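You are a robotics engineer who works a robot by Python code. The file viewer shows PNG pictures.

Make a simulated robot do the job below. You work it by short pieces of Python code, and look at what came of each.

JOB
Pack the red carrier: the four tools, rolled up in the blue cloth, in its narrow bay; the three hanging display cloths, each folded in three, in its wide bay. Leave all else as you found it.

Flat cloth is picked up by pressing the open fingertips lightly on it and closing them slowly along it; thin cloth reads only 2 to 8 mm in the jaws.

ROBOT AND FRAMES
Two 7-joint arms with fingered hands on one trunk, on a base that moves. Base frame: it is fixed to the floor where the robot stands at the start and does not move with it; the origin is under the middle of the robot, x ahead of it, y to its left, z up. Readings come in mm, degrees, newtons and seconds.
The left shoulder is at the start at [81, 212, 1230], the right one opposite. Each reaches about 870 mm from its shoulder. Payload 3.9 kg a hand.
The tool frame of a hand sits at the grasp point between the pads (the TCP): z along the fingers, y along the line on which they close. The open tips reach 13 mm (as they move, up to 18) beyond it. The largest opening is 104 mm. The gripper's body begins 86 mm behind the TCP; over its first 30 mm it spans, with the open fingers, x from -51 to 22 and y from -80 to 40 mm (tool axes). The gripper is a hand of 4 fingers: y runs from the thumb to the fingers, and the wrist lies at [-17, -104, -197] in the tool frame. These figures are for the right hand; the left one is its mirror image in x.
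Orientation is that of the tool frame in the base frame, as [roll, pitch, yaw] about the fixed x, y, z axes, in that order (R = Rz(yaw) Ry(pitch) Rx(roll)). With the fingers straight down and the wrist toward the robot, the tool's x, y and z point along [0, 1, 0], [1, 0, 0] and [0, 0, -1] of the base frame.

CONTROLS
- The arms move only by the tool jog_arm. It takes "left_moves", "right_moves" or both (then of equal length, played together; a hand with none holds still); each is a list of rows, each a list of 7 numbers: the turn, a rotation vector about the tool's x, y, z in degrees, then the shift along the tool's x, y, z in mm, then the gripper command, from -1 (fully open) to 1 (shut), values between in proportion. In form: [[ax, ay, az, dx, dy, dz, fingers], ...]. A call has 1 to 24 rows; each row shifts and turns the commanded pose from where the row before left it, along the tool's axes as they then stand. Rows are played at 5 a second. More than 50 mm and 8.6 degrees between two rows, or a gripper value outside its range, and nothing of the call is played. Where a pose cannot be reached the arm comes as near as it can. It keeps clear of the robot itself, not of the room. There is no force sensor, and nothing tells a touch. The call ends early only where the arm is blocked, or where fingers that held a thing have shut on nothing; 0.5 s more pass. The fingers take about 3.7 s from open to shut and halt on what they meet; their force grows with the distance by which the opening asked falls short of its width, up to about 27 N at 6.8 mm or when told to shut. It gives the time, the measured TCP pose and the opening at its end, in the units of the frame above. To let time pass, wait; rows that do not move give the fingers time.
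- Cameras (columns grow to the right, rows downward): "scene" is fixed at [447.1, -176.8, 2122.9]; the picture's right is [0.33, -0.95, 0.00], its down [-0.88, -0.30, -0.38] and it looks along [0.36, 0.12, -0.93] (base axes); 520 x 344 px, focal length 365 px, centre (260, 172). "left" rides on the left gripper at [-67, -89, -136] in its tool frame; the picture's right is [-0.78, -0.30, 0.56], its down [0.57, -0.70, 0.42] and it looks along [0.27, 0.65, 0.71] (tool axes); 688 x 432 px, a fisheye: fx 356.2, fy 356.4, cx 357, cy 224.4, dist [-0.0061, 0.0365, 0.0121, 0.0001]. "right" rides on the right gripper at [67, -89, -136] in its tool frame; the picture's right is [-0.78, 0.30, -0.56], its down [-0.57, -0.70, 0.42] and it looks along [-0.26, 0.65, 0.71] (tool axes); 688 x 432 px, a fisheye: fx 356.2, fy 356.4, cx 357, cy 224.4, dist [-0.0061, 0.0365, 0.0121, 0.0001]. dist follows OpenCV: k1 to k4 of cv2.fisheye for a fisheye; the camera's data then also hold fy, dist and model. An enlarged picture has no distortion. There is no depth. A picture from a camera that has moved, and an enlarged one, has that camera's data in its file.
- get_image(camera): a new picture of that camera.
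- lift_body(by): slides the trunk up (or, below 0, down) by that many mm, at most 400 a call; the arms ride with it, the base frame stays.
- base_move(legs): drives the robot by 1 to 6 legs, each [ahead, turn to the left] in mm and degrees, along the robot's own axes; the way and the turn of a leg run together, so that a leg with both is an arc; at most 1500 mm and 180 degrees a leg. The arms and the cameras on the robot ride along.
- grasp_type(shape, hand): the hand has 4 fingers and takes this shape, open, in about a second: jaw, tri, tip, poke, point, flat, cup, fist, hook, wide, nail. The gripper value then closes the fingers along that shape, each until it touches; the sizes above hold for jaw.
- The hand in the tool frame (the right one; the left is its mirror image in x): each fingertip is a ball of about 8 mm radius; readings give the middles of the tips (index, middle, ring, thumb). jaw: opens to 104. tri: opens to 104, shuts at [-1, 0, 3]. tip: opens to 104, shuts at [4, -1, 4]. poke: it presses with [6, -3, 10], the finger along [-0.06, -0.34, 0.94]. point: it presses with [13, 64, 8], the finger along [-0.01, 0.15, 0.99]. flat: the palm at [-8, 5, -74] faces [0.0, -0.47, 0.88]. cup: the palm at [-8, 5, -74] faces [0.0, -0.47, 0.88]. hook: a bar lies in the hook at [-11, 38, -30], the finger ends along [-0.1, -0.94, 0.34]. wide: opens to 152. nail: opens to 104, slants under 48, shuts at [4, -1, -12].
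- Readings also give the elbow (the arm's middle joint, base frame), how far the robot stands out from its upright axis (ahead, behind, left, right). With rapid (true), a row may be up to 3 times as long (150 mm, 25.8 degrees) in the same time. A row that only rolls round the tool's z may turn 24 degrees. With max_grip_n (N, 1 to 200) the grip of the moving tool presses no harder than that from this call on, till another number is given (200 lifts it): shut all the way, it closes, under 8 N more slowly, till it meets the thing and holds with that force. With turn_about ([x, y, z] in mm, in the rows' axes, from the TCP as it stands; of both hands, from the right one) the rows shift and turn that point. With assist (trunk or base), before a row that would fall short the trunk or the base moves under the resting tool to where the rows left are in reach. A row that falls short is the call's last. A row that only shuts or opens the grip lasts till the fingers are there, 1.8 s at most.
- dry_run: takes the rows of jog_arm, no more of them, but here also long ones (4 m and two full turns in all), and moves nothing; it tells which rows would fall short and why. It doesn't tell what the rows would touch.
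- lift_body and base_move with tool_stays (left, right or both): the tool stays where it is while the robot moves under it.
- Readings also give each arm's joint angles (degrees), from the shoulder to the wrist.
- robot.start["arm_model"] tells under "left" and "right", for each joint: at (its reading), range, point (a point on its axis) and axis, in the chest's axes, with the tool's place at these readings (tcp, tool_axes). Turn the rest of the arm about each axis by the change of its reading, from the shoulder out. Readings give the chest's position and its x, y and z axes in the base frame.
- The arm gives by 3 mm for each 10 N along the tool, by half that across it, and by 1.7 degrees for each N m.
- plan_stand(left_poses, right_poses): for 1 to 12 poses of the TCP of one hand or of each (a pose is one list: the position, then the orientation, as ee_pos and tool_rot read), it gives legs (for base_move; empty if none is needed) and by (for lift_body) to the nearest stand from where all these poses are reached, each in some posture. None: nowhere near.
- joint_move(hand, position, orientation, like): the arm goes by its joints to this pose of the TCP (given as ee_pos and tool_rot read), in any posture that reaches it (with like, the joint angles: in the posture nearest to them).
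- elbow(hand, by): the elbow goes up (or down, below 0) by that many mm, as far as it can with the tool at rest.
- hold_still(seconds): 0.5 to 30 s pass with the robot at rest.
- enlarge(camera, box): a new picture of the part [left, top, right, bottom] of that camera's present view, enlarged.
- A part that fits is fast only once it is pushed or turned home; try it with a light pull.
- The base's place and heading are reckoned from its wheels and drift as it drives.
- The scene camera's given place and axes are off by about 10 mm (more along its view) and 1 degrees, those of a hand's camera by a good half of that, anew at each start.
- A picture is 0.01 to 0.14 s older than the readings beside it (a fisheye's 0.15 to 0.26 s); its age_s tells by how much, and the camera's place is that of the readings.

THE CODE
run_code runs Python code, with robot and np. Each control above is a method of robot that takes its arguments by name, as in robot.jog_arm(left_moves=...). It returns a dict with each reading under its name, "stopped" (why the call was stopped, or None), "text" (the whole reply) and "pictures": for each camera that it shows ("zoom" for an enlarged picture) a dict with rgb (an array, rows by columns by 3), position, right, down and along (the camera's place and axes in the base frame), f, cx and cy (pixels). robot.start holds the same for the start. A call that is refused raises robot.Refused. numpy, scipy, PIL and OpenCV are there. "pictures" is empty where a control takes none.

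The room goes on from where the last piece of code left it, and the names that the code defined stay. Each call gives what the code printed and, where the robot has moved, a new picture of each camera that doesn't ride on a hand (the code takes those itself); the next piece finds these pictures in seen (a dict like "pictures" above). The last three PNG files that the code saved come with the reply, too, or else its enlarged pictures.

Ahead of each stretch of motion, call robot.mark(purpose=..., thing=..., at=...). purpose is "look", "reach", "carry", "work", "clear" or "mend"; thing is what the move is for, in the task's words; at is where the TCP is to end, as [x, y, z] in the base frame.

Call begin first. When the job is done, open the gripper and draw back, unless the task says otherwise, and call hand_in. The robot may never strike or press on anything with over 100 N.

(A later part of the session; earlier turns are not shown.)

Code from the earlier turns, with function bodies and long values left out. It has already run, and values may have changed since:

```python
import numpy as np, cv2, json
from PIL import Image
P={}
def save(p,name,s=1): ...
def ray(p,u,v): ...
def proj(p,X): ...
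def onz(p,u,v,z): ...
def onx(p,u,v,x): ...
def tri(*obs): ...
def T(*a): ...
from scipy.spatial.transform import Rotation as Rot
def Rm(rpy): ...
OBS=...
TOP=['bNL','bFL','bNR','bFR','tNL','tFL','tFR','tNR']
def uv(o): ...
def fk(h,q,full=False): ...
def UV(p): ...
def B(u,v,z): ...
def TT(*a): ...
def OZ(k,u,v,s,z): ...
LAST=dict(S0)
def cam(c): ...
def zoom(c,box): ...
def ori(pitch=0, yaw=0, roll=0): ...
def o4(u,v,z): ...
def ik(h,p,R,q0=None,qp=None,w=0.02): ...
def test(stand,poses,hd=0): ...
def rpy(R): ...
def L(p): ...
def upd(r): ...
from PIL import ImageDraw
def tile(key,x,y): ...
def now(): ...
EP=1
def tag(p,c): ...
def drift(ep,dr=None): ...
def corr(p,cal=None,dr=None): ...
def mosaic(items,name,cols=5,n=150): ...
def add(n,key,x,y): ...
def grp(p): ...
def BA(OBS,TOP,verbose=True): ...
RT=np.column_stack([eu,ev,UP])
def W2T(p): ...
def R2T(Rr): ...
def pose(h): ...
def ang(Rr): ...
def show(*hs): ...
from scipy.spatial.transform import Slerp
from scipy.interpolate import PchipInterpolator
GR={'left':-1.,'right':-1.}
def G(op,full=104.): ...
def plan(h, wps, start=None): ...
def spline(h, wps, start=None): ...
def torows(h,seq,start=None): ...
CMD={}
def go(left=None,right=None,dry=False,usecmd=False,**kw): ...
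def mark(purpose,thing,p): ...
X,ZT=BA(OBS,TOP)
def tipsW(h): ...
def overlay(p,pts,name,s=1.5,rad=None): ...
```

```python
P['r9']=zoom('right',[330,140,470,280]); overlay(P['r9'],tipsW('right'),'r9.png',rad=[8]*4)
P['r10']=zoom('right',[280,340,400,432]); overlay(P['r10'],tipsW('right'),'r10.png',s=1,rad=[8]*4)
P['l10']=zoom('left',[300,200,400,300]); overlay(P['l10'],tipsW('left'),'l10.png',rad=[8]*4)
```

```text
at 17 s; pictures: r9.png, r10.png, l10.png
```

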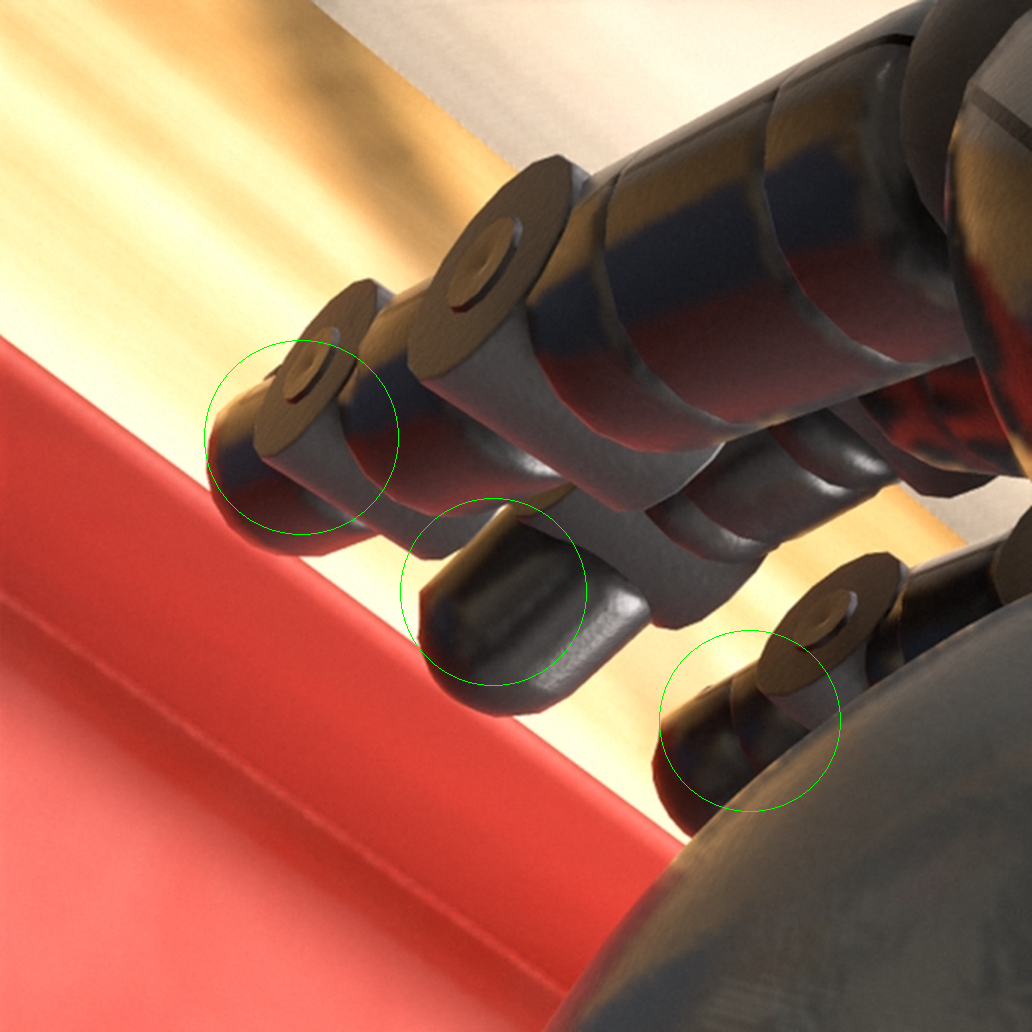

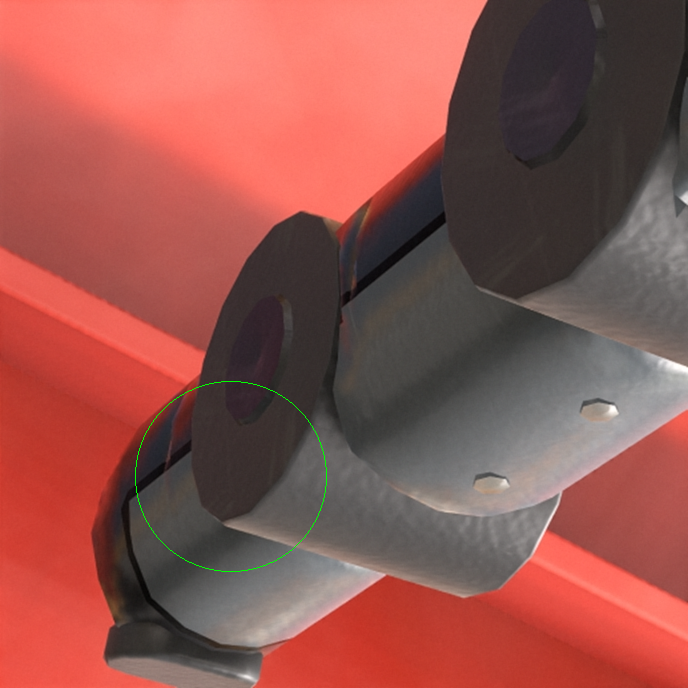

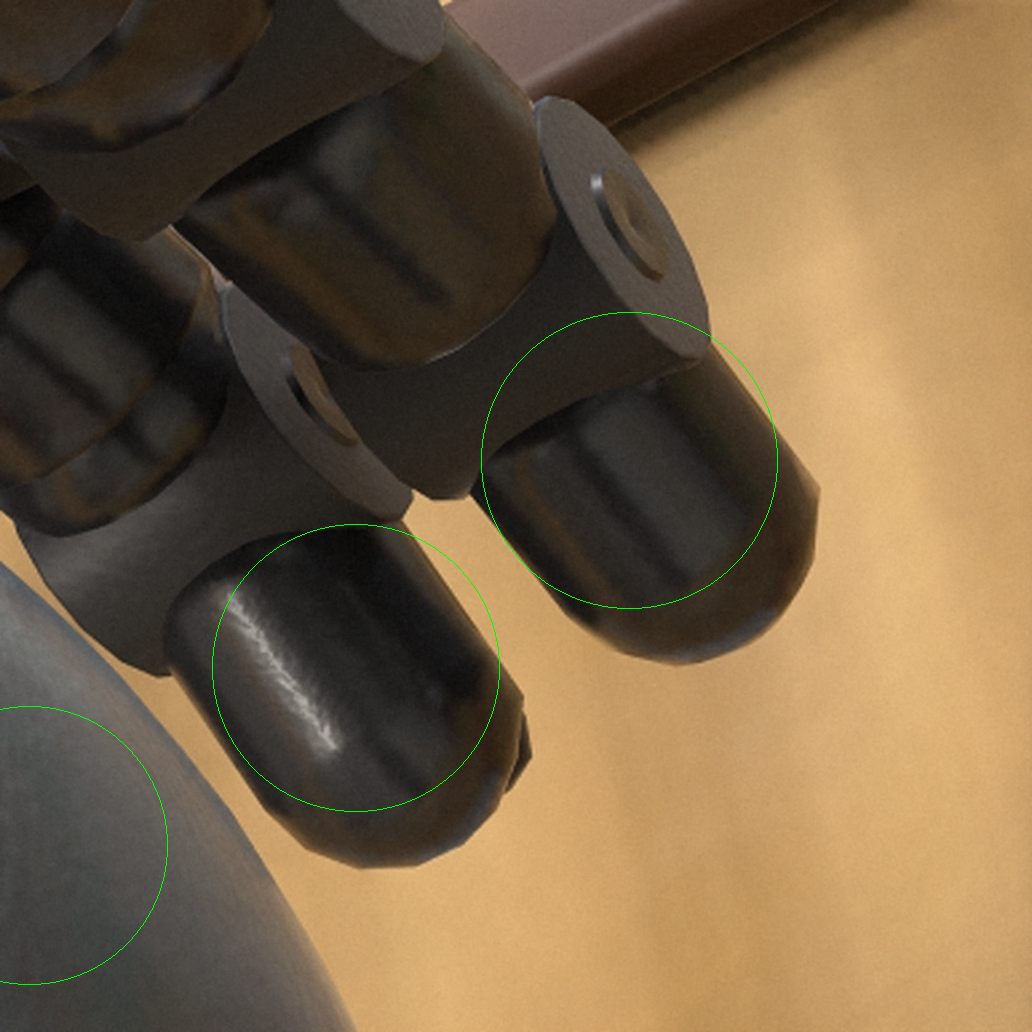

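```python
print(TT(('l7',470,657,1.5),('l9',451,447,1.5)),TT(('l7',513,729,1.5),('l9',507,524,1.5)),TT(('l7',752,506,1.5),('l9',782,221,1.5)),TT(('l7',812,585,1.5),('l9',857,315,1.5)))
for z in (768,771,774): print(z,OZ('l9',451,447,1.5,z),OZ('l9',507,524,1.5,z),OZ('l9',300,545,1.5,z),OZ('l9',390,594,1.5,z),'|',OZ('l7',470,657,1.5,z),OZ('l7',513,729,1.5,z))
```

```text
(array([871.6, 546. , 776.2]), [0.8, 0.8]) (array([868.8, 560.5, 770.4]), [0.0, 0.0]) (array([805.7, 534.5, 777.8]), [1.0, 1.0]) (array([802.8, 550.1, 768.5]), [1.1, 1.1])
768 [875.3 542.6 768. ] [869.7 559.7 768. ] [910.3 548.5 768. ] [894.5 563.5 768. ] | [872.8 544.  768. ] [869.4 560.2 768. ]
771 [874.2 543.9 771. ] [868.7 560.8 771. ] [908.7 549.8 771. ] [893.2 564.5 771. ] | [872.1 544.6 771. ] [868.7 560.7 771. ]
774 [873.2 545.3 774. ] [867.7 561.9 774. ] [907.1 551.  774. ] [891.8 565.5 774. ] | [871.4 545.2 774. ] [868.  561.1 774. ]
at 17 s; pictures: none, as the robot has not moved
```

```python
go(left=plan('left',[((885,554.6,784),ori(0,-81.6),None,3),((885,554.6,773),None,None,2)]))
P['l11']=zoom('left',[290,190,550,410]); save(P['l11'],'l11.png',1.3)
```

```text
left off [ 0.6  0.3 -0.5] left uvz [885.6 554.9 772.5] pitch,yaw,roll [ -0.2 -81.5   0. ] open 41.4 tips [[-8.7, 29.1, 3.5], [10.7, 29.0, 3.7], [32.3, 28.7, 0.1], [0.2, -29.4, 2.9]] q [ 40.  36. -16.  51.  78. -84. -84.] t 18.2
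at 18 s; pictures: scene, l11.png
```

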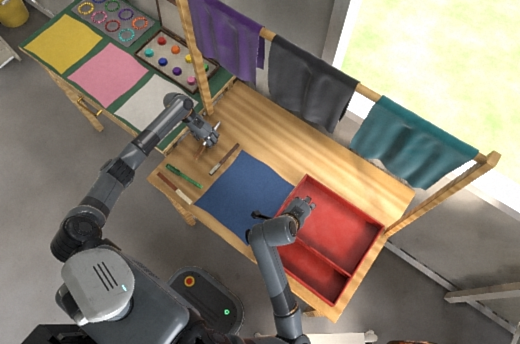

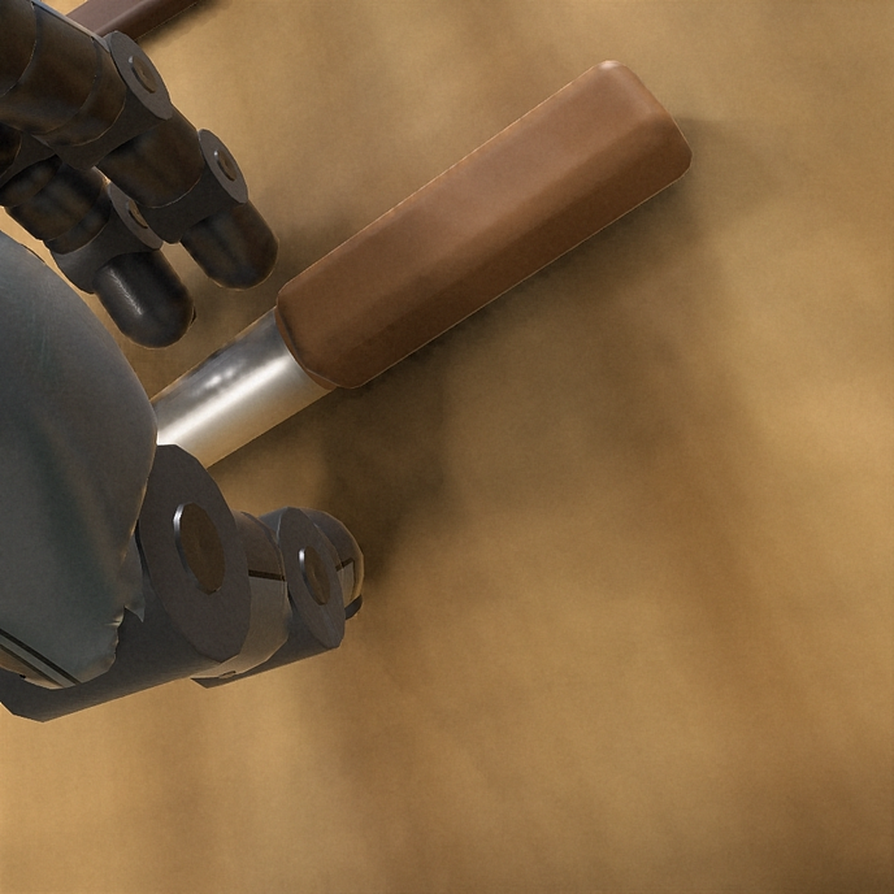

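```python
print(TT(('l11',275,307,1.3),('l9',451,447,1.5)),TT(('l11',333,390,1.3),('l9',507,524,1.5)),TT(('l11',611,60,1.3),('l9',782,221,1.5)),TT(('l11',691,160,1.3),('l9',857,315,1.5)))
go(left=plan('left',[(None,None,1.0,1)]),max_grip_n=15)
P['l12']=zoom('left',[290,190,550,410]); save(P['l12'],'l12.png',1.3)
```

```text
(array([875.8, 542. , 766.6]), [0.0, 0.0]) (array([874.7, 554.5, 752.8]), [0.3, 0.3]) (array([806.9, 529.2, 767.7]), [0.1, 0.1]) (array([803.8, 543.4, 752.5]), [0.1, 0.1])
left off [-0.4 -0.1  0.4] left uvz [885.2 554.7 772.9] pitch,yaw,roll [ -0.2 -81.5   0. ] open 10.4 tips [[-7.8, 12.8, 4.8], [11.2, 11.9, 3.9], [30.3, 8.5, 0.0], [0.7, -14.4, 2.9]] q [ 40.  36. -16.  51.  78. -84. -84.] t 20.3
at 20 s; pictures: scene, l12.png
```

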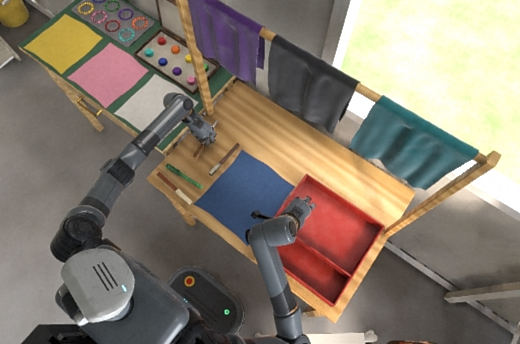

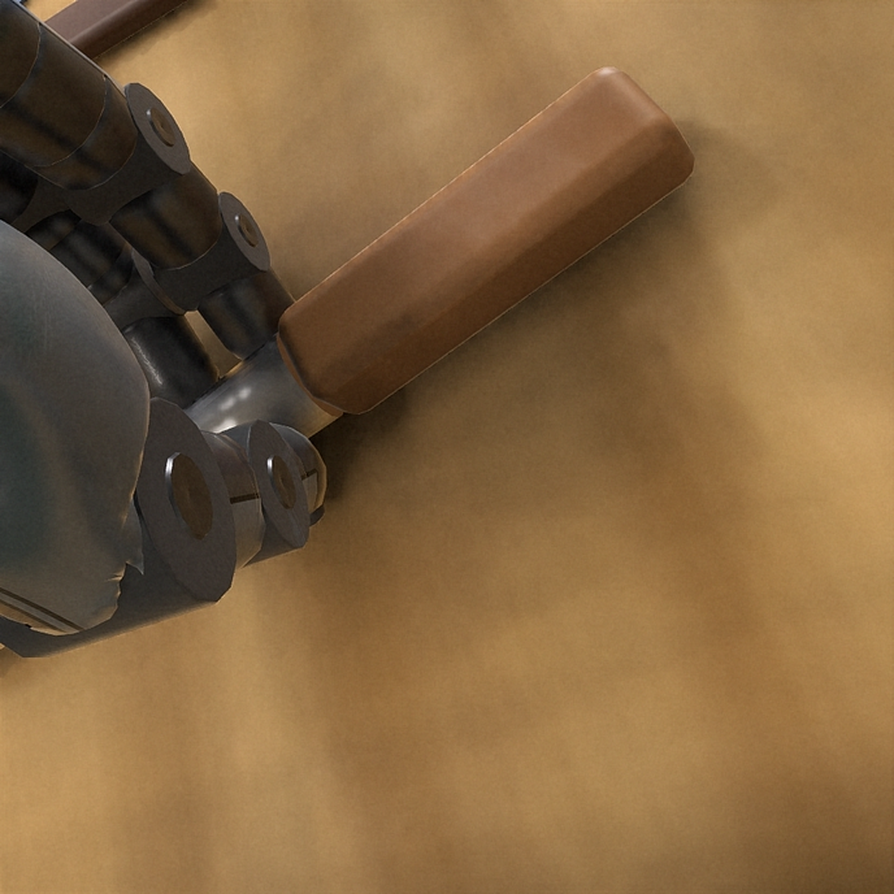

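```python
mark('mend','ring mandrel (tool)',(885,554,764))
go(left=plan('left',[(None,None,G(28),1),((885.2,553.5,768),ori(0,-81.6),None,1),((885.2,553.5,764),None,None,1)]))
P['l13']=zoom('left',[290,190,550,410]); save(P['l13'],'l13.png',1.3)
```

```text
left off [ 0.4 -0.5  6.3] left uvz [885.6 553.  770.3] pitch,yaw,roll [  0.3 -81.5   0. ] open 27.8 tips [[-9.3, 19.9, 4.5], [10.6, 22.0, 3.5], [31.5, 21.6, 0.1], [0.5, -23.7, 3.0]] q [ 41.  35. -16.  49.  79. -83. -85.] t 22.2
at 22 s; pictures: scene, l13.png
```

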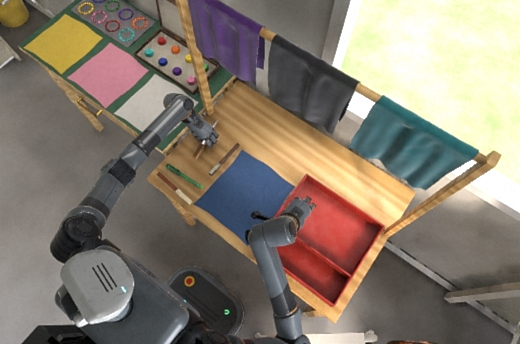

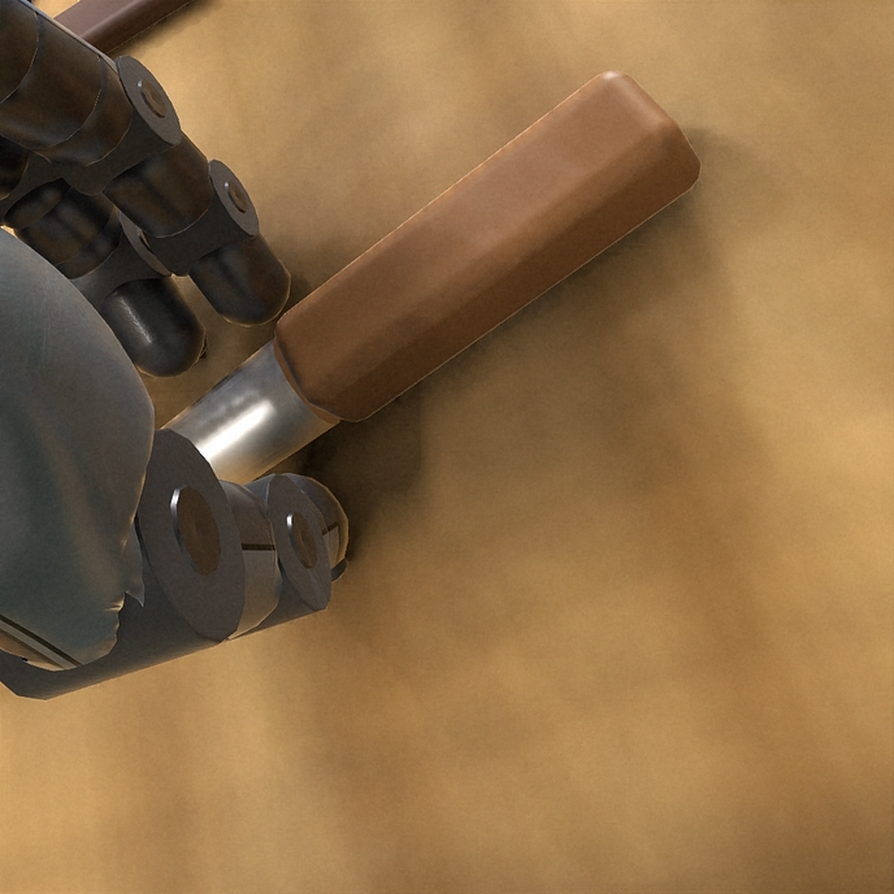

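```python
mark('reach','ring mandrel (tool)',(885,554,771))
go(left=plan('left',[((885.2,553.5,771),ori(0,-81.6),None,1)],start=CMD['left']),usecmd=True)
```

```text
left off [-0.2  0.  -0.1] left uvz [885.  553.5 770.9] pitch,yaw,roll [  0.3 -81.5  -0.1] open 27.8 tips [[-9.3, 22.2, 3.9], [10.6, 22.0, 3.5], [31.5, 21.6, 0.1], [0.2, -22.0, 4.1]] q [ 40.  36. -16.  51.  79. -84. -85.] t 22.9
at 23 s; pictures: scene
```

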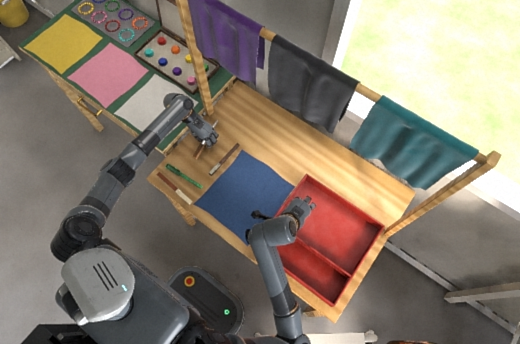

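```python
go(left=plan('left',[(None,None,1.0,1)]),max_grip_n=15)
mark('carry','ring mandrel (tool)',(783,271,776))
go(left=spline('left',[((884,552,800),ori(0,-81.6),None,3),((850,450,850),ori(0,-52),None,5),((783,271,805),ori(0,0),None,8)]))
now(); save(P['left_now'],'left.png',1.5); save(P['right_now'],'right.png',1.5)
```

```text
left off [-0.1  0.2  0.2] left uvz [884.9 553.7 771.1] pitch,yaw,roll [  0.3 -81.5   0. ] open 12.9 tips [[-8.5, 15.1, 3.8], [10.2, 12.8, 3.5], [30.0, 9.7, 1.0], [0.0, -14.5, 2.4]] q [ 40.  36. -16.  51.  79. -84. -85.] t 24.4
left off [-0.1 -0.8  0.8] left uvz [782.9 270.2 805.8] pitch,yaw,roll [-0.1 -0.2 -0.1] open 12.9 tips [[-8.5, 15.1, 3.8], [10.2, 12.8, 3.5], [30.1, 9.2, -0.2], [0.0, -14.5, 2.4]] q [ 11.  13. -42. 106. -10. -80.  48.] t 28.0
at 28 s; pictures: scene, left.png, right.png
```

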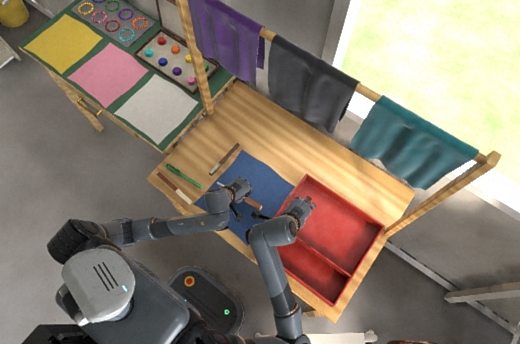

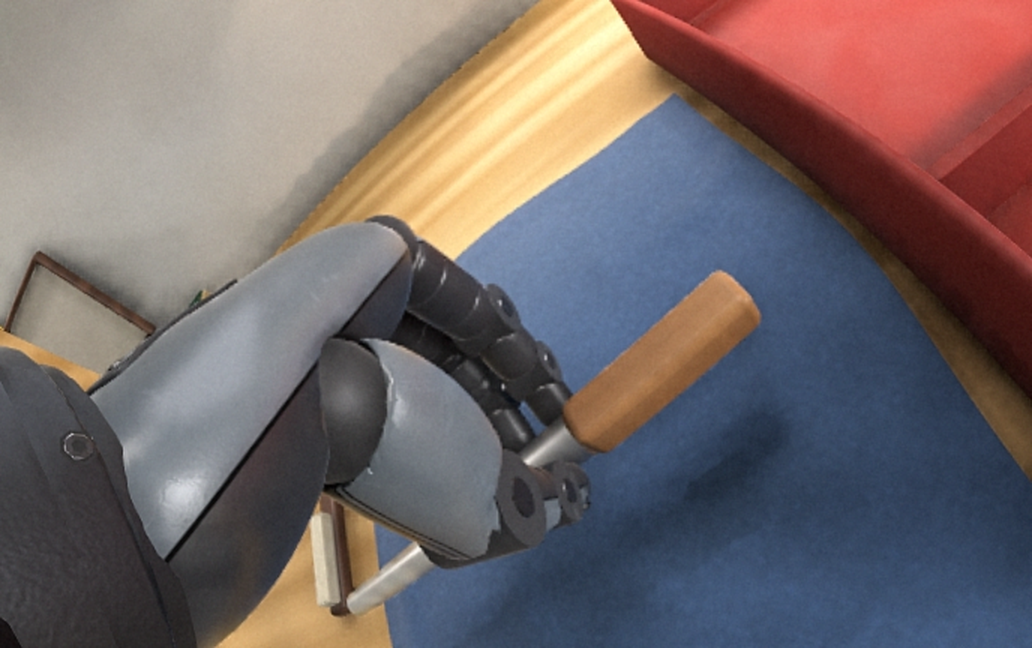

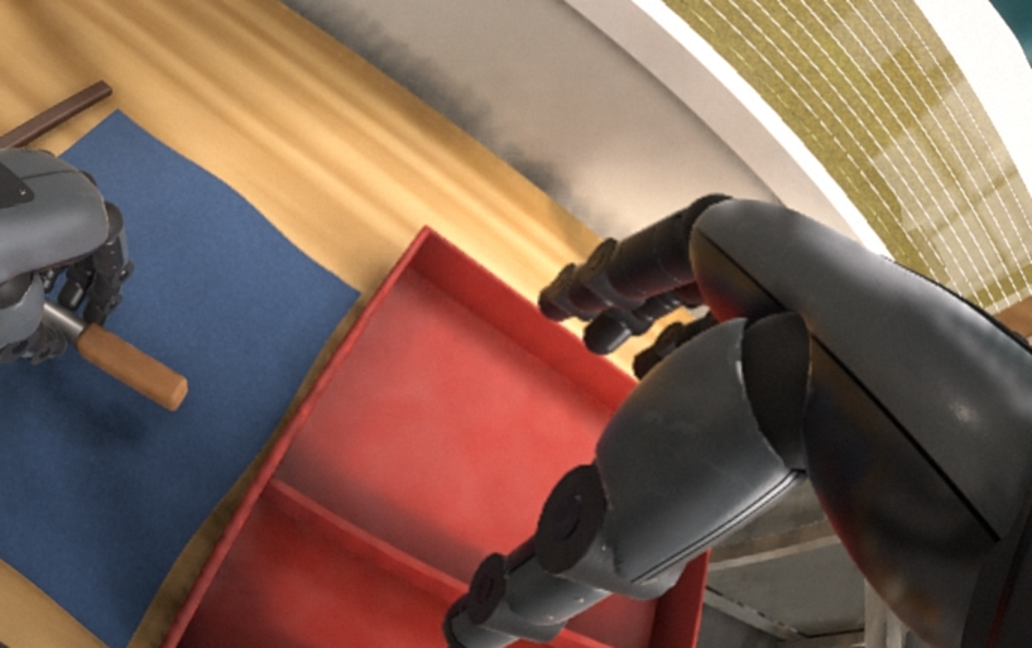

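```python
a=TT(('left_now',742,295,1.5),('right_now',177,393,1.5)); b=TT(('left_now',583,430,1.5),('right_now',85,337,1.5)); print(a,b,OZ('left_now',350,608,1.5,797),OZ('left_now',742,295,1.5,805),OZ('left_now',583,430,1.5,802))
```

```text
(array([780.2, 194.7, 823.5]), [5.0, 5.0]) (array([778.3, 258. , 812.5]), [5.5, 5.5]) [768.4 388.8 797. ] [787.7 189.4 805. ] [781.8 256.1 802. ]
at 28 s; pictures: none, as the robot has not moved
```

```python
go(left=plan('left',[((784,271,783),ori(0,-5),None,2),((784,271,775),None,None,2)]))
mark('clear','ring mandrel (tool)',(784,271,820))
go(left=plan('left',[(None,None,G(26),1)]))
mark('reach','scoop (tool)',(717,531,772))
go(left=spline('left',[((782,274,810),ori(0,-5),None,2),((750,400,845),ori(0,0),G(30),4),((718,531,815),ori(0,3.7),None,5)]))
now(); save(P['left_now'],'left.png',1.5); save(P['right_now'],'right.png',1.5)
P['l14']=zoom('left',[290,130,620,432]); save(P['l14'],'l14.png',1.5)
```

```text
left off [ 0.1  0.7 -0.4] left uvz [784.1 271.7 774.6] pitch,yaw,roll [-0.1 -4.8  0.1] open 12.9 tips [[-8.5, 15.1, 3.8], [10.2, 12.8, 3.5], [30.1, 9.2, -0.2], [0.0, -14.5, 2.4]] q [ 10.  15. -43. 103.  -8. -73.  45.] t 29.2
left off [ 0.1 -0.1 -0.1] left uvz [784.2 271.7 774.5] pitch,yaw,roll [-0.1 -4.8  0.1] open 25.5 tips [[-9.2, 21.0, 4.0], [11.4, 21.0, 3.6], [31.1, 20.3, 0.2], [-0.7, -20.9, 2.7]] q [ 10.  15. -43. 103.  -8. -73.  45.] t 30.4
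left off [-0.1  1.1 -0.1] left uvz [717.9 532.1 814.9] pitch,yaw,roll [ 0.2  3.4 -0.3] open 30.0 tips [[-9.5, 23.3, 4.0], [11.1, 23.1, 4.5], [30.9, 22.2, 0.2], [-0.6, -23.6, 3.1]] q [-17.  34. -11. 128.  13. -67.  29.] t 33.1
at 33 s; pictures: scene, left.png, right.png, l14.png
```

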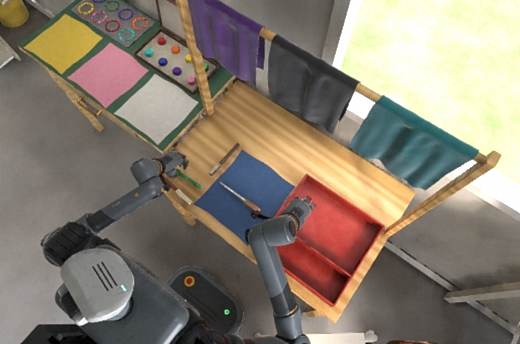

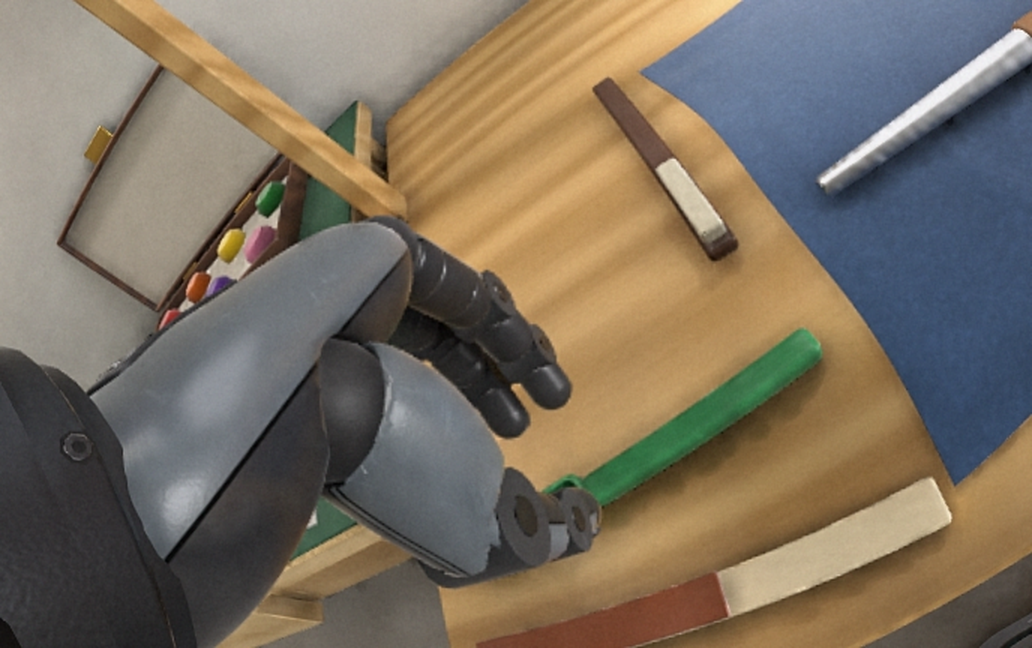

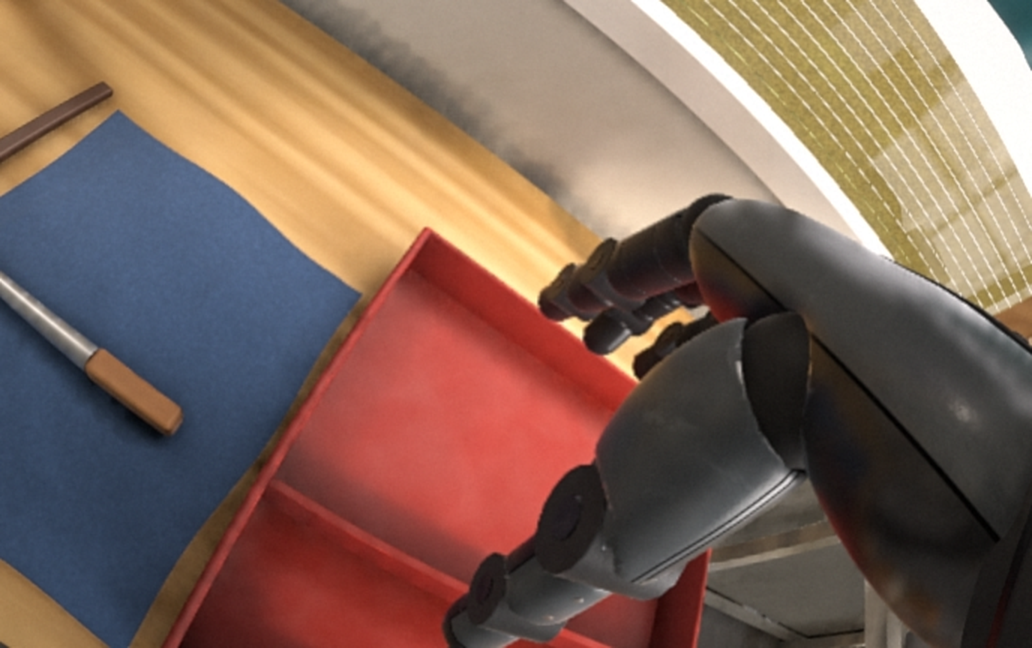

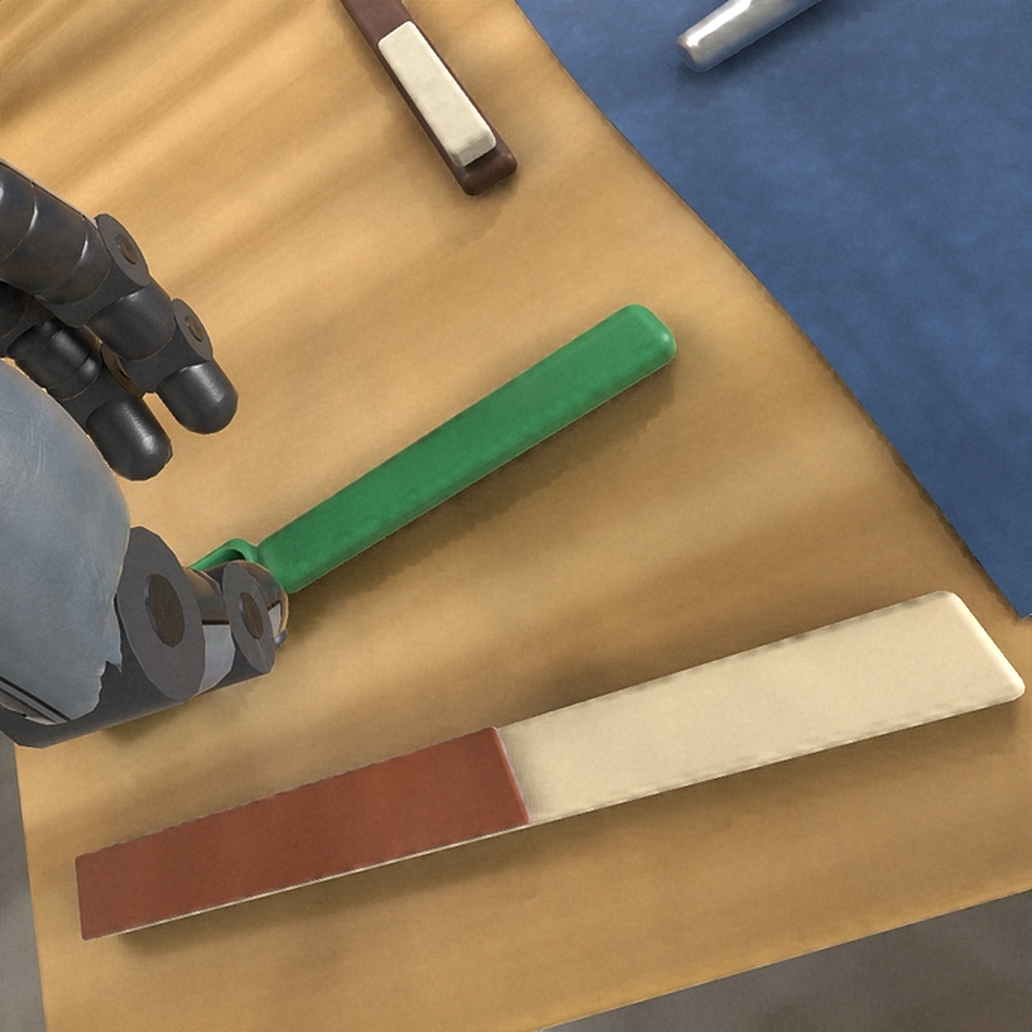

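```python
print('scoop',[OZ('l14',u,v,1.5,z) for u,v,z in [(637,304,768),(676,355,764),(260,543,768),(296,592,762),(450,420,768),(485,472,762)]])
print(TT(('l14',652,325,1.5),('l8',210,263,1.5)))
print('stick',[OZ('l14',u,v,1.5,z) for u,v,z in [(76,857,767),(83,938,767),(496,727,767),(528,821,767),(950,590,766),(1024,692,766)]])
print(TT(('l14',496,727,1.5),('l8',625,361,1.5)),TT(('l14',528,821,1.5),('l8',715,335,1.5)))
print('mandrel',OZ('l14',688,53,1.5,765),OZ('left_now',1025,40,1.5,769),OZ('right_now',92,360,1.5,770),OZ('right_now',173,422,1.5,773),OZ('right_now',5,288,1.5,767))
print('cloth',OZ('l14',1022,617,1.5,760),OZ('left_now',640,73,1.5,760),OZ('right_now',361,294,1.5,760),OZ('right_now',118,110,1.5,760))
print('brush',OZ('l14',492,172,1.5,766),OZ('left_now',601,83,1.5,768))
```

```text
scoop [array([729.6, 435.3, 768. ]), array([716.7, 435.1, 764. ]), array([721.9, 540. , 768. ]), array([708.8, 537.5, 762. ]), array([726.6, 483.4, 768. ]), array([713.9, 482.8, 762. ])]
(array([723.6, 437.4, 764.7]), [2.5, 2.5])
stick [array([672.9, 613.6, 767. ]), array([656.7, 615.1, 767. ]), array([664.5, 504.7, 767. ]), array([648.2, 506.7, 767. ]), array([657.9, 425.3, 766. ]), array([641.9, 426.9, 766. ])]
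(array([663.8, 506.6, 763.6]), [1.6, 1.6]) (array([647.2, 508.4, 764.5]), [1.6, 1.6])
mandrel [783.9 389.3 765. ] [786.4 253.8 769. ] [781.6 268.7 770. ] [780.6 201.4 773. ] [782.3 350.6 767. ]
cloth [651.5 418.7 760. ] [953.3 411.9 760. ] [950.8 149.1 760. ] [954.3 420.2 760. ]
brush [784.6 442.4 766. ] [958.2 437.7 768. ]
at 33 s; pictures: none, as the robot has not moved
```

```python
mark('reach','scoop (tool)',(718.2,506,770))
go(left=spline('left',[((718.2,507,788),ori(0,4.3),None,3),((718.2,506,770),None,None,3)]))
if abs(pose('left')[0][2]-770)<2:
    go(left=plan('left',[(None,None,1.0,1)],start=CMD['left']),usecmd=True,max_grip_n=8)
P['l15']=zoom('left',[290,130,620,432]); save(P['l15'],'l15.png',1.3)
```

```text
left off [ 0.5 -0.3  1.2] left uvz [718.7 505.7 771.2] pitch,yaw,roll [-0.1  4.3  0.2] open 30.0 tips [[-9.5, 23.3, 4.0], [11.1, 23.1, 4.5], [30.9, 22.2, 0.2], [-0.6, -23.6, 3.1]] q [-16.  30. -17. 122.   4. -63.  32.] t 34.6
left off [ 0.  -0.8  2. ] left uvz [718.2 505.2 772. ] pitch,yaw,roll [-0.1  4.6  0.2] open 3.3 tips [[-8.2, 10.5, 4.6], [10.0, 8.8, 4.5], [29.6, 7.0, -0.1], [-0.6, -16.4, 3.8]] q [-16.  30. -17. 122.   4. -64.  32.] t 36.4
at 36 s; pictures: scene, l15.png
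```

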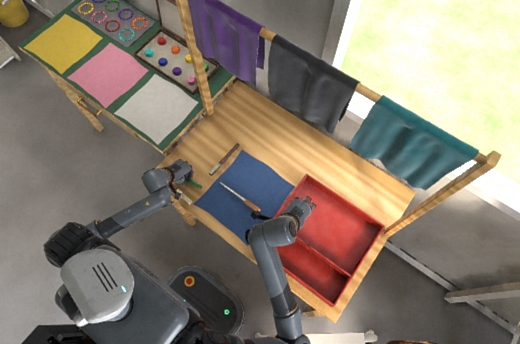

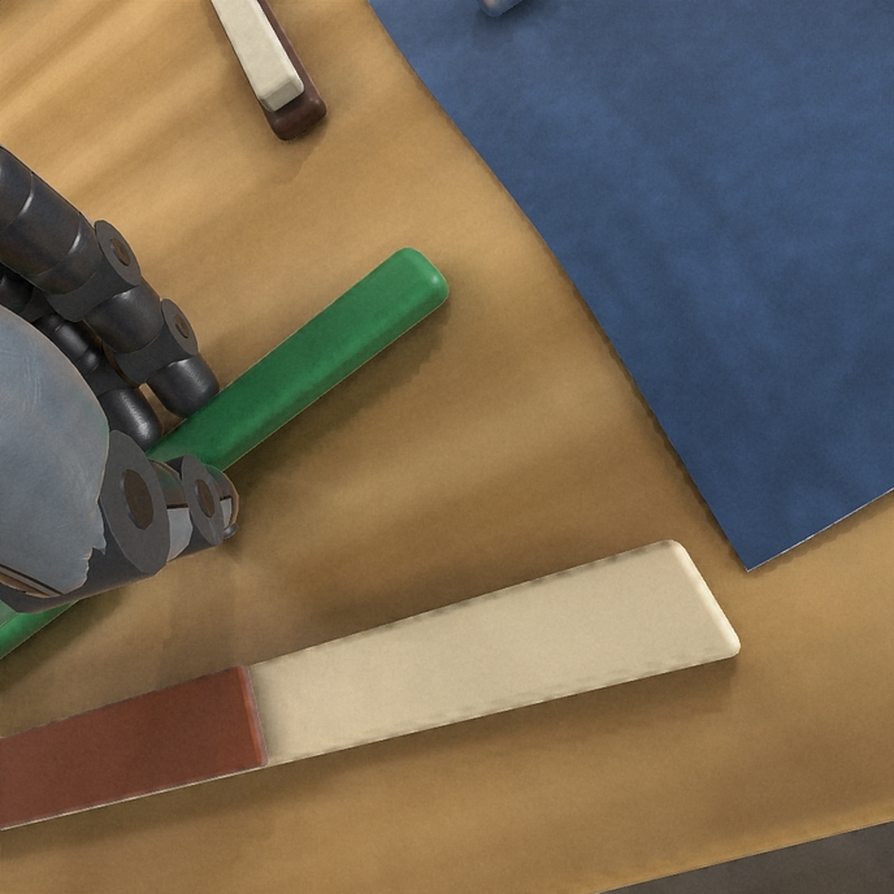

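```python
mark('carry','scoop (tool)',(769,269,788))
go(left=spline('left',[((718.5,505,800),ori(0,4.3),None,3),((745,390,830),ori(0,0),None,4),((769,269,803),ori(0,-4.5),None,5)]))
now(); save(P['right_now'],'right.png',1.5)
P['l16']=zoom('left',[200,130,600,432]); save(P['l16'],'l16.png',1.5)
```

```text
left off [ 0.7 -0.4 -3.4] left uvz [769.7 268.6 799.6] pitch,yaw,roll [-0.3 -4.3  0. ] open 5.9 tips [[-8.2, 10.5, 4.6], [10.0, 8.8, 4.5], [29.6, 7.0, -0.1], [1.5, -16.6, 3.4]] q [  8.  13. -43. 108.  -9. -78.  44.] t 39.2
at 39 s; pictures: scene, right.png, l16.png
```

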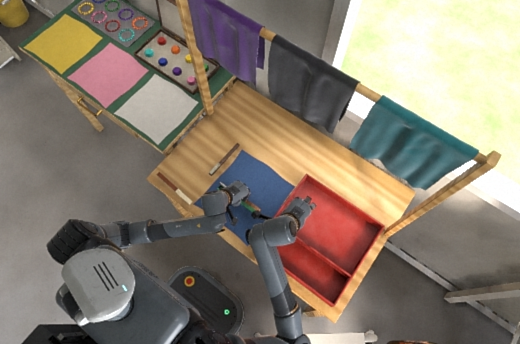

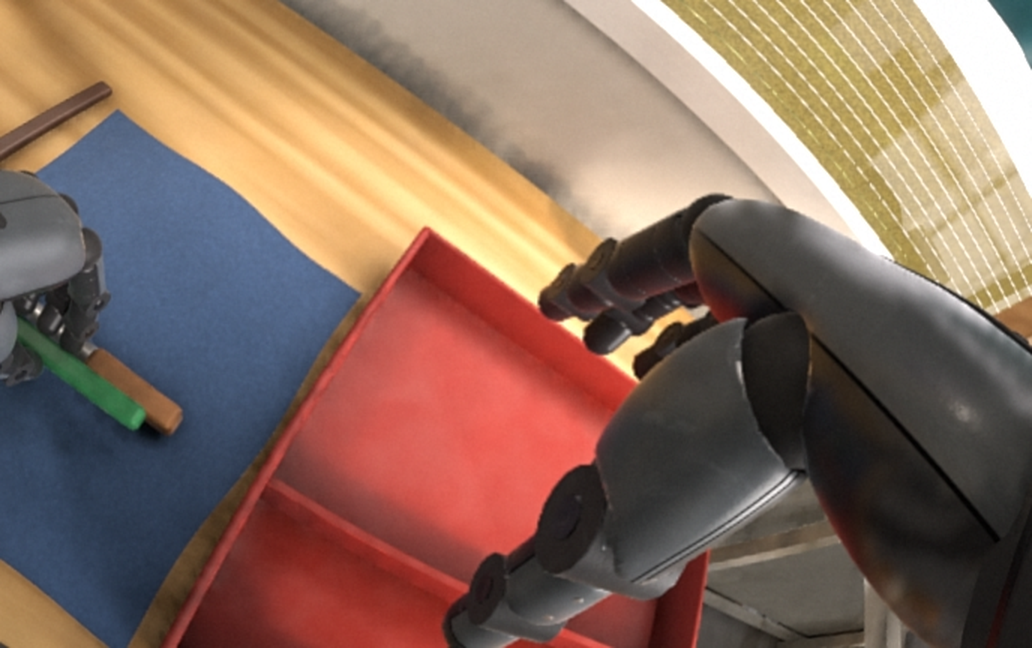

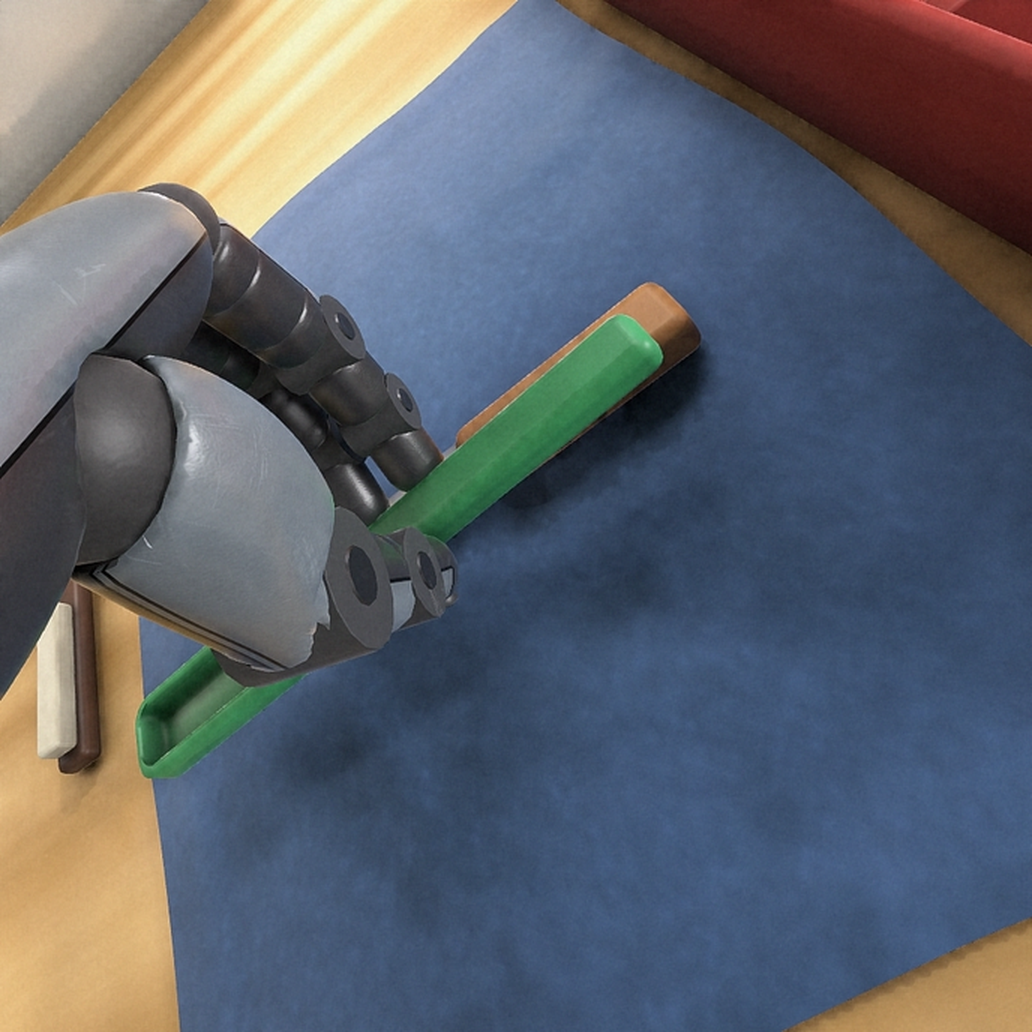

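```python
print(OZ('l16',638,332,1.5,797),OZ('l16',143,735,1.5,797),OZ('l16',665,300,1.5,779),OZ('l16',700,345,1.5,762))
def sync(*hs):
    for h in hs or ('left','right'): CMD[h]=pose(h)
sync()
_plan,_spline,_go=plan,spline,go
def plan(h,wps,start=None): return _plan(h,wps,start or CMD[h])
def spline(h,wps,start=None): return _spline(h,wps,start or CMD[h])
def go(left=None,right=None,dry=False,**kw): return _go(left,right,dry=dry,usecmd=True,**kw)
```

```text
[766.7 198.3 797. ] [759.5 362.6 797. ] [780.2 186.9 779. ] [773.5 186.4 762. ]
at 39 s; pictures: none, as the robot has not moved
```

```python
go(left=plan('left',[((771,269,791),ori(0,-6.8),None,1),((771,269,787),None,None,1),(None,None,G(22),1)]))
mark('reach','buff stick (tool)',(657,517,771))
go(left=spline('left',[((768,272,815),ori(0,-6.8),None,2),((710,400,845),None,G(30),4),((657,517,808),ori(0,-8),None,5)]))
now(); save(P['right_now'],'right.png',1.5); save(P['left_now'],'left.png',1.5)
P['l17']=zoom('left',[290,130,620,432]); save(P['l17'],'l17.png',1.5)
```

```text
left off [0.1 0.4 3.7] left uvz [771.1 269.4 790.7] pitch,yaw,roll [ 0.9 -7.  -0.2] open 22.6 tips [[-9.4, 23.4, 3.5], [11.0, 19.2, 4.0], [31.5, 19.1, -0.2], [0.2, -20.0, 3.0]] q [  8.  15. -43. 108.  -9. -74.  42.] t 41.1
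left off [-0.   1.1 -0.3] left uvz [657.  518.1 807.7] pitch,yaw,roll [ 0.5 -8.3  0. ] open 30.3 tips [[-8.6, 23.2, 3.7], [11.8, 22.6, 3.8], [31.0, 23.1, -0.2], [0.9, -23.4, 2.1]] q [-30.  39. -10. 136.  18. -59.  19.] t 43.8
at 44 s; pictures: scene, right.png, left.png, l17.png
```

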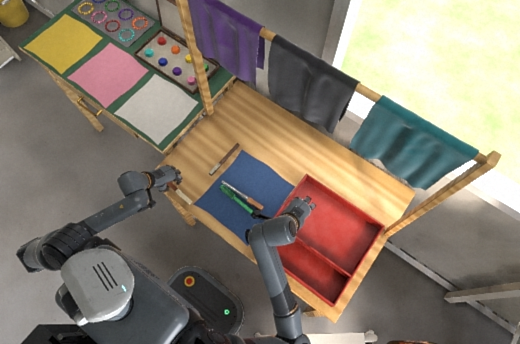

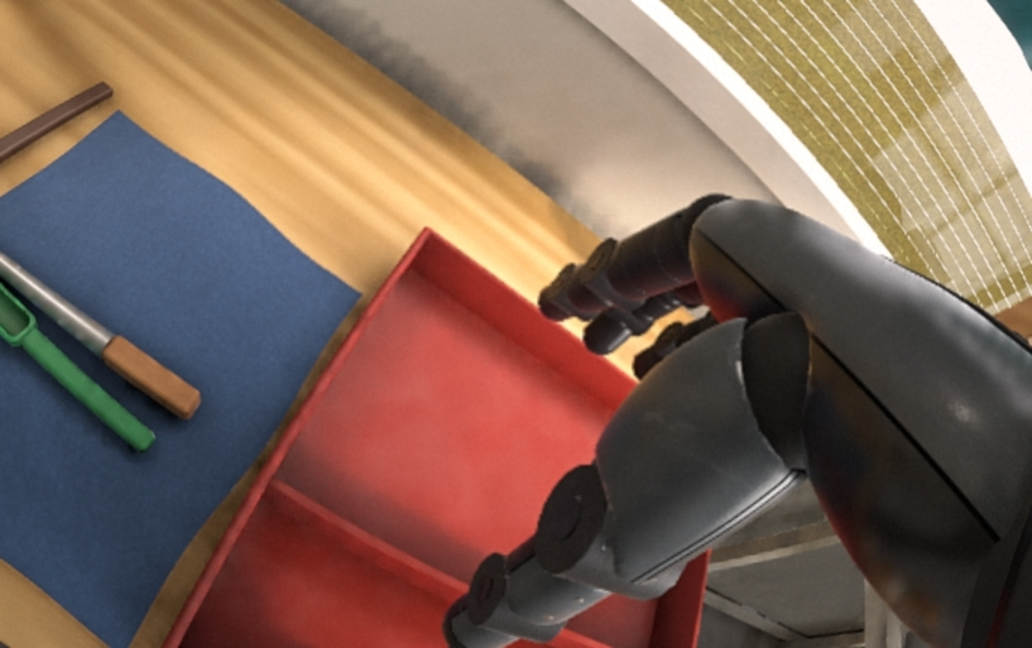

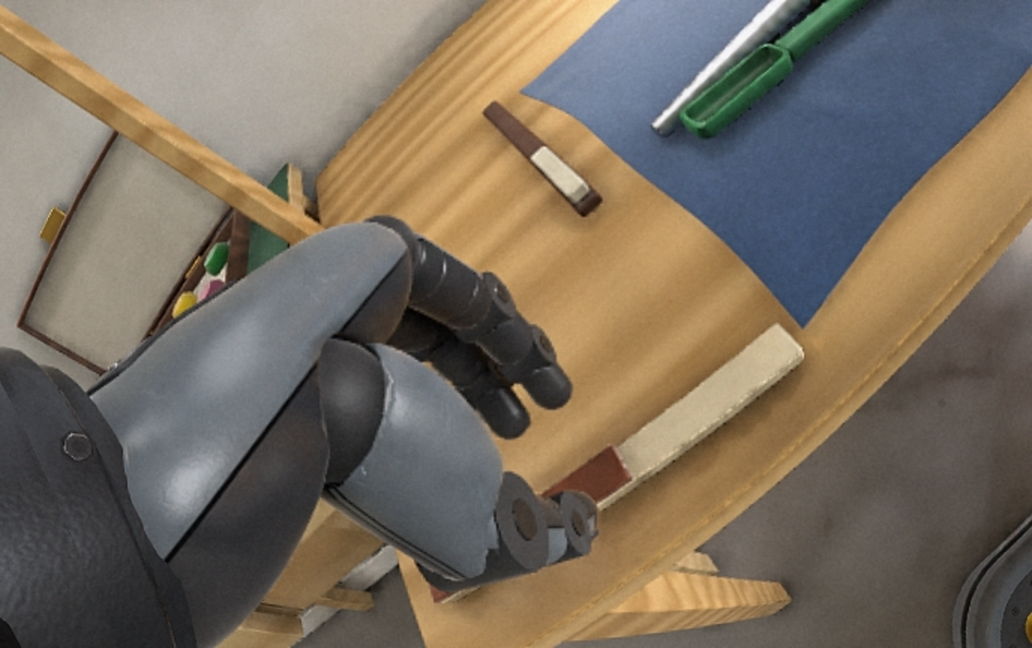

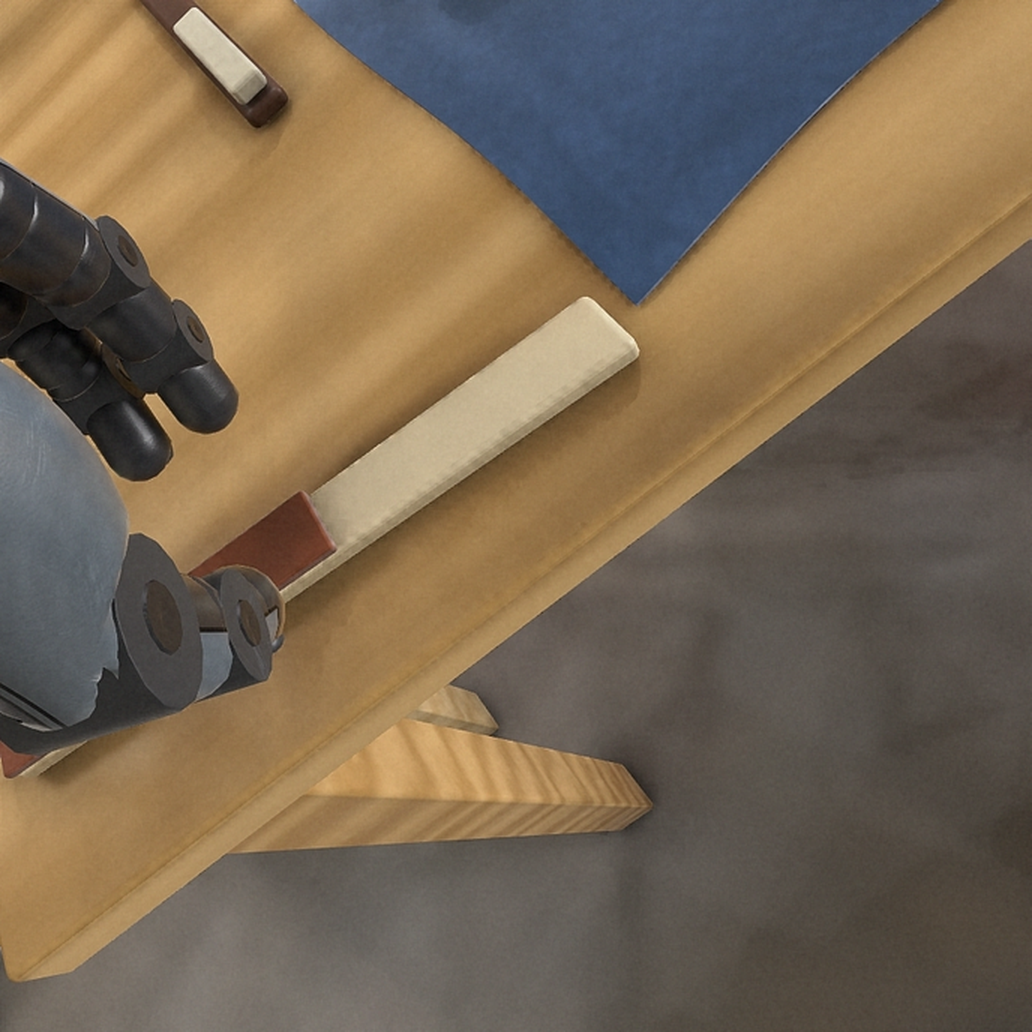

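```python
print('stick',[OZ('l17',u,v,1.5,z) for u,v,z in [(303,491,767),(336,549,767),(584,297,766),(638,349,766),(6,776,767)]])
print('scoop',OZ('right_now',146,440,1.5,768),OZ('right_now',28,338,1.5,769),'L',OZ('left_now',782,57,1.5,770),OZ('left_now',694,121,1.5,770))
print('mandrel',OZ('right_now',190,403,1.5,773),OZ('right_now',110,348,1.5,770),OZ('right_now',5,265,1.5,767),'L',OZ('left_now',659,128,1.5,765),OZ('left_now',785,10,1.5,767))
go(left=spline('left',[((657,518,786),ori(0,-8),None,2),((657,518,770.5),None,None,3)]))
go(left=plan('left',[(None,None,1.0,1)]),max_grip_n=8)
P['l18']=zoom('left',[290,130,620,432]); save(P['l18'],'l18.png',1.3)
```

```text
stick [array([663. , 507.1, 767. ]), array([646. , 508.2, 767. ]), array([655.7, 428.6, 766. ]), array([638.7, 429.8, 766. ]), array([654.9, 616. , 767. ])]
scoop [762.5 209.6 768. ] [767.  311.9 769. ] L [761.2 313.8 770. ] [769.4 375.4 770. ]
mandrel [797.1 199.7 773. ] [795.  264.8 770. ] [794.  363.8 767. ] L [790.6 387.1 765. ] [794.1 274.5 767. ]
left off [0.8 0.8 1.1] left uvz [657.8 518.8 771.6] pitch,yaw,roll [ 0.5 -8.3  0. ] open 30.3 tips [[-8.6, 23.2, 3.7], [11.8, 22.6, 3.8], [31.0, 23.1, -0.2], [0.9, -23.4, 2.1]] q [-30.  37. -12. 131.  15. -54.  18.] t 45.2
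left off [0.4 0.6 1.7] left uvz [657.4 518.6 772.2] pitch,yaw,roll [ 0.4 -8.3  0.1] open 8.9 tips [[-8.3, 11.7, 4.4], [11.0, 10.5, 4.5], [30.0, 8.2, -0.1], [-0.4, -17.8, 3.1]] q [-30.  37. -12. 131.  16. -54.  18.] t 46.9
at 47 s; pictures: scene, l18.png
```

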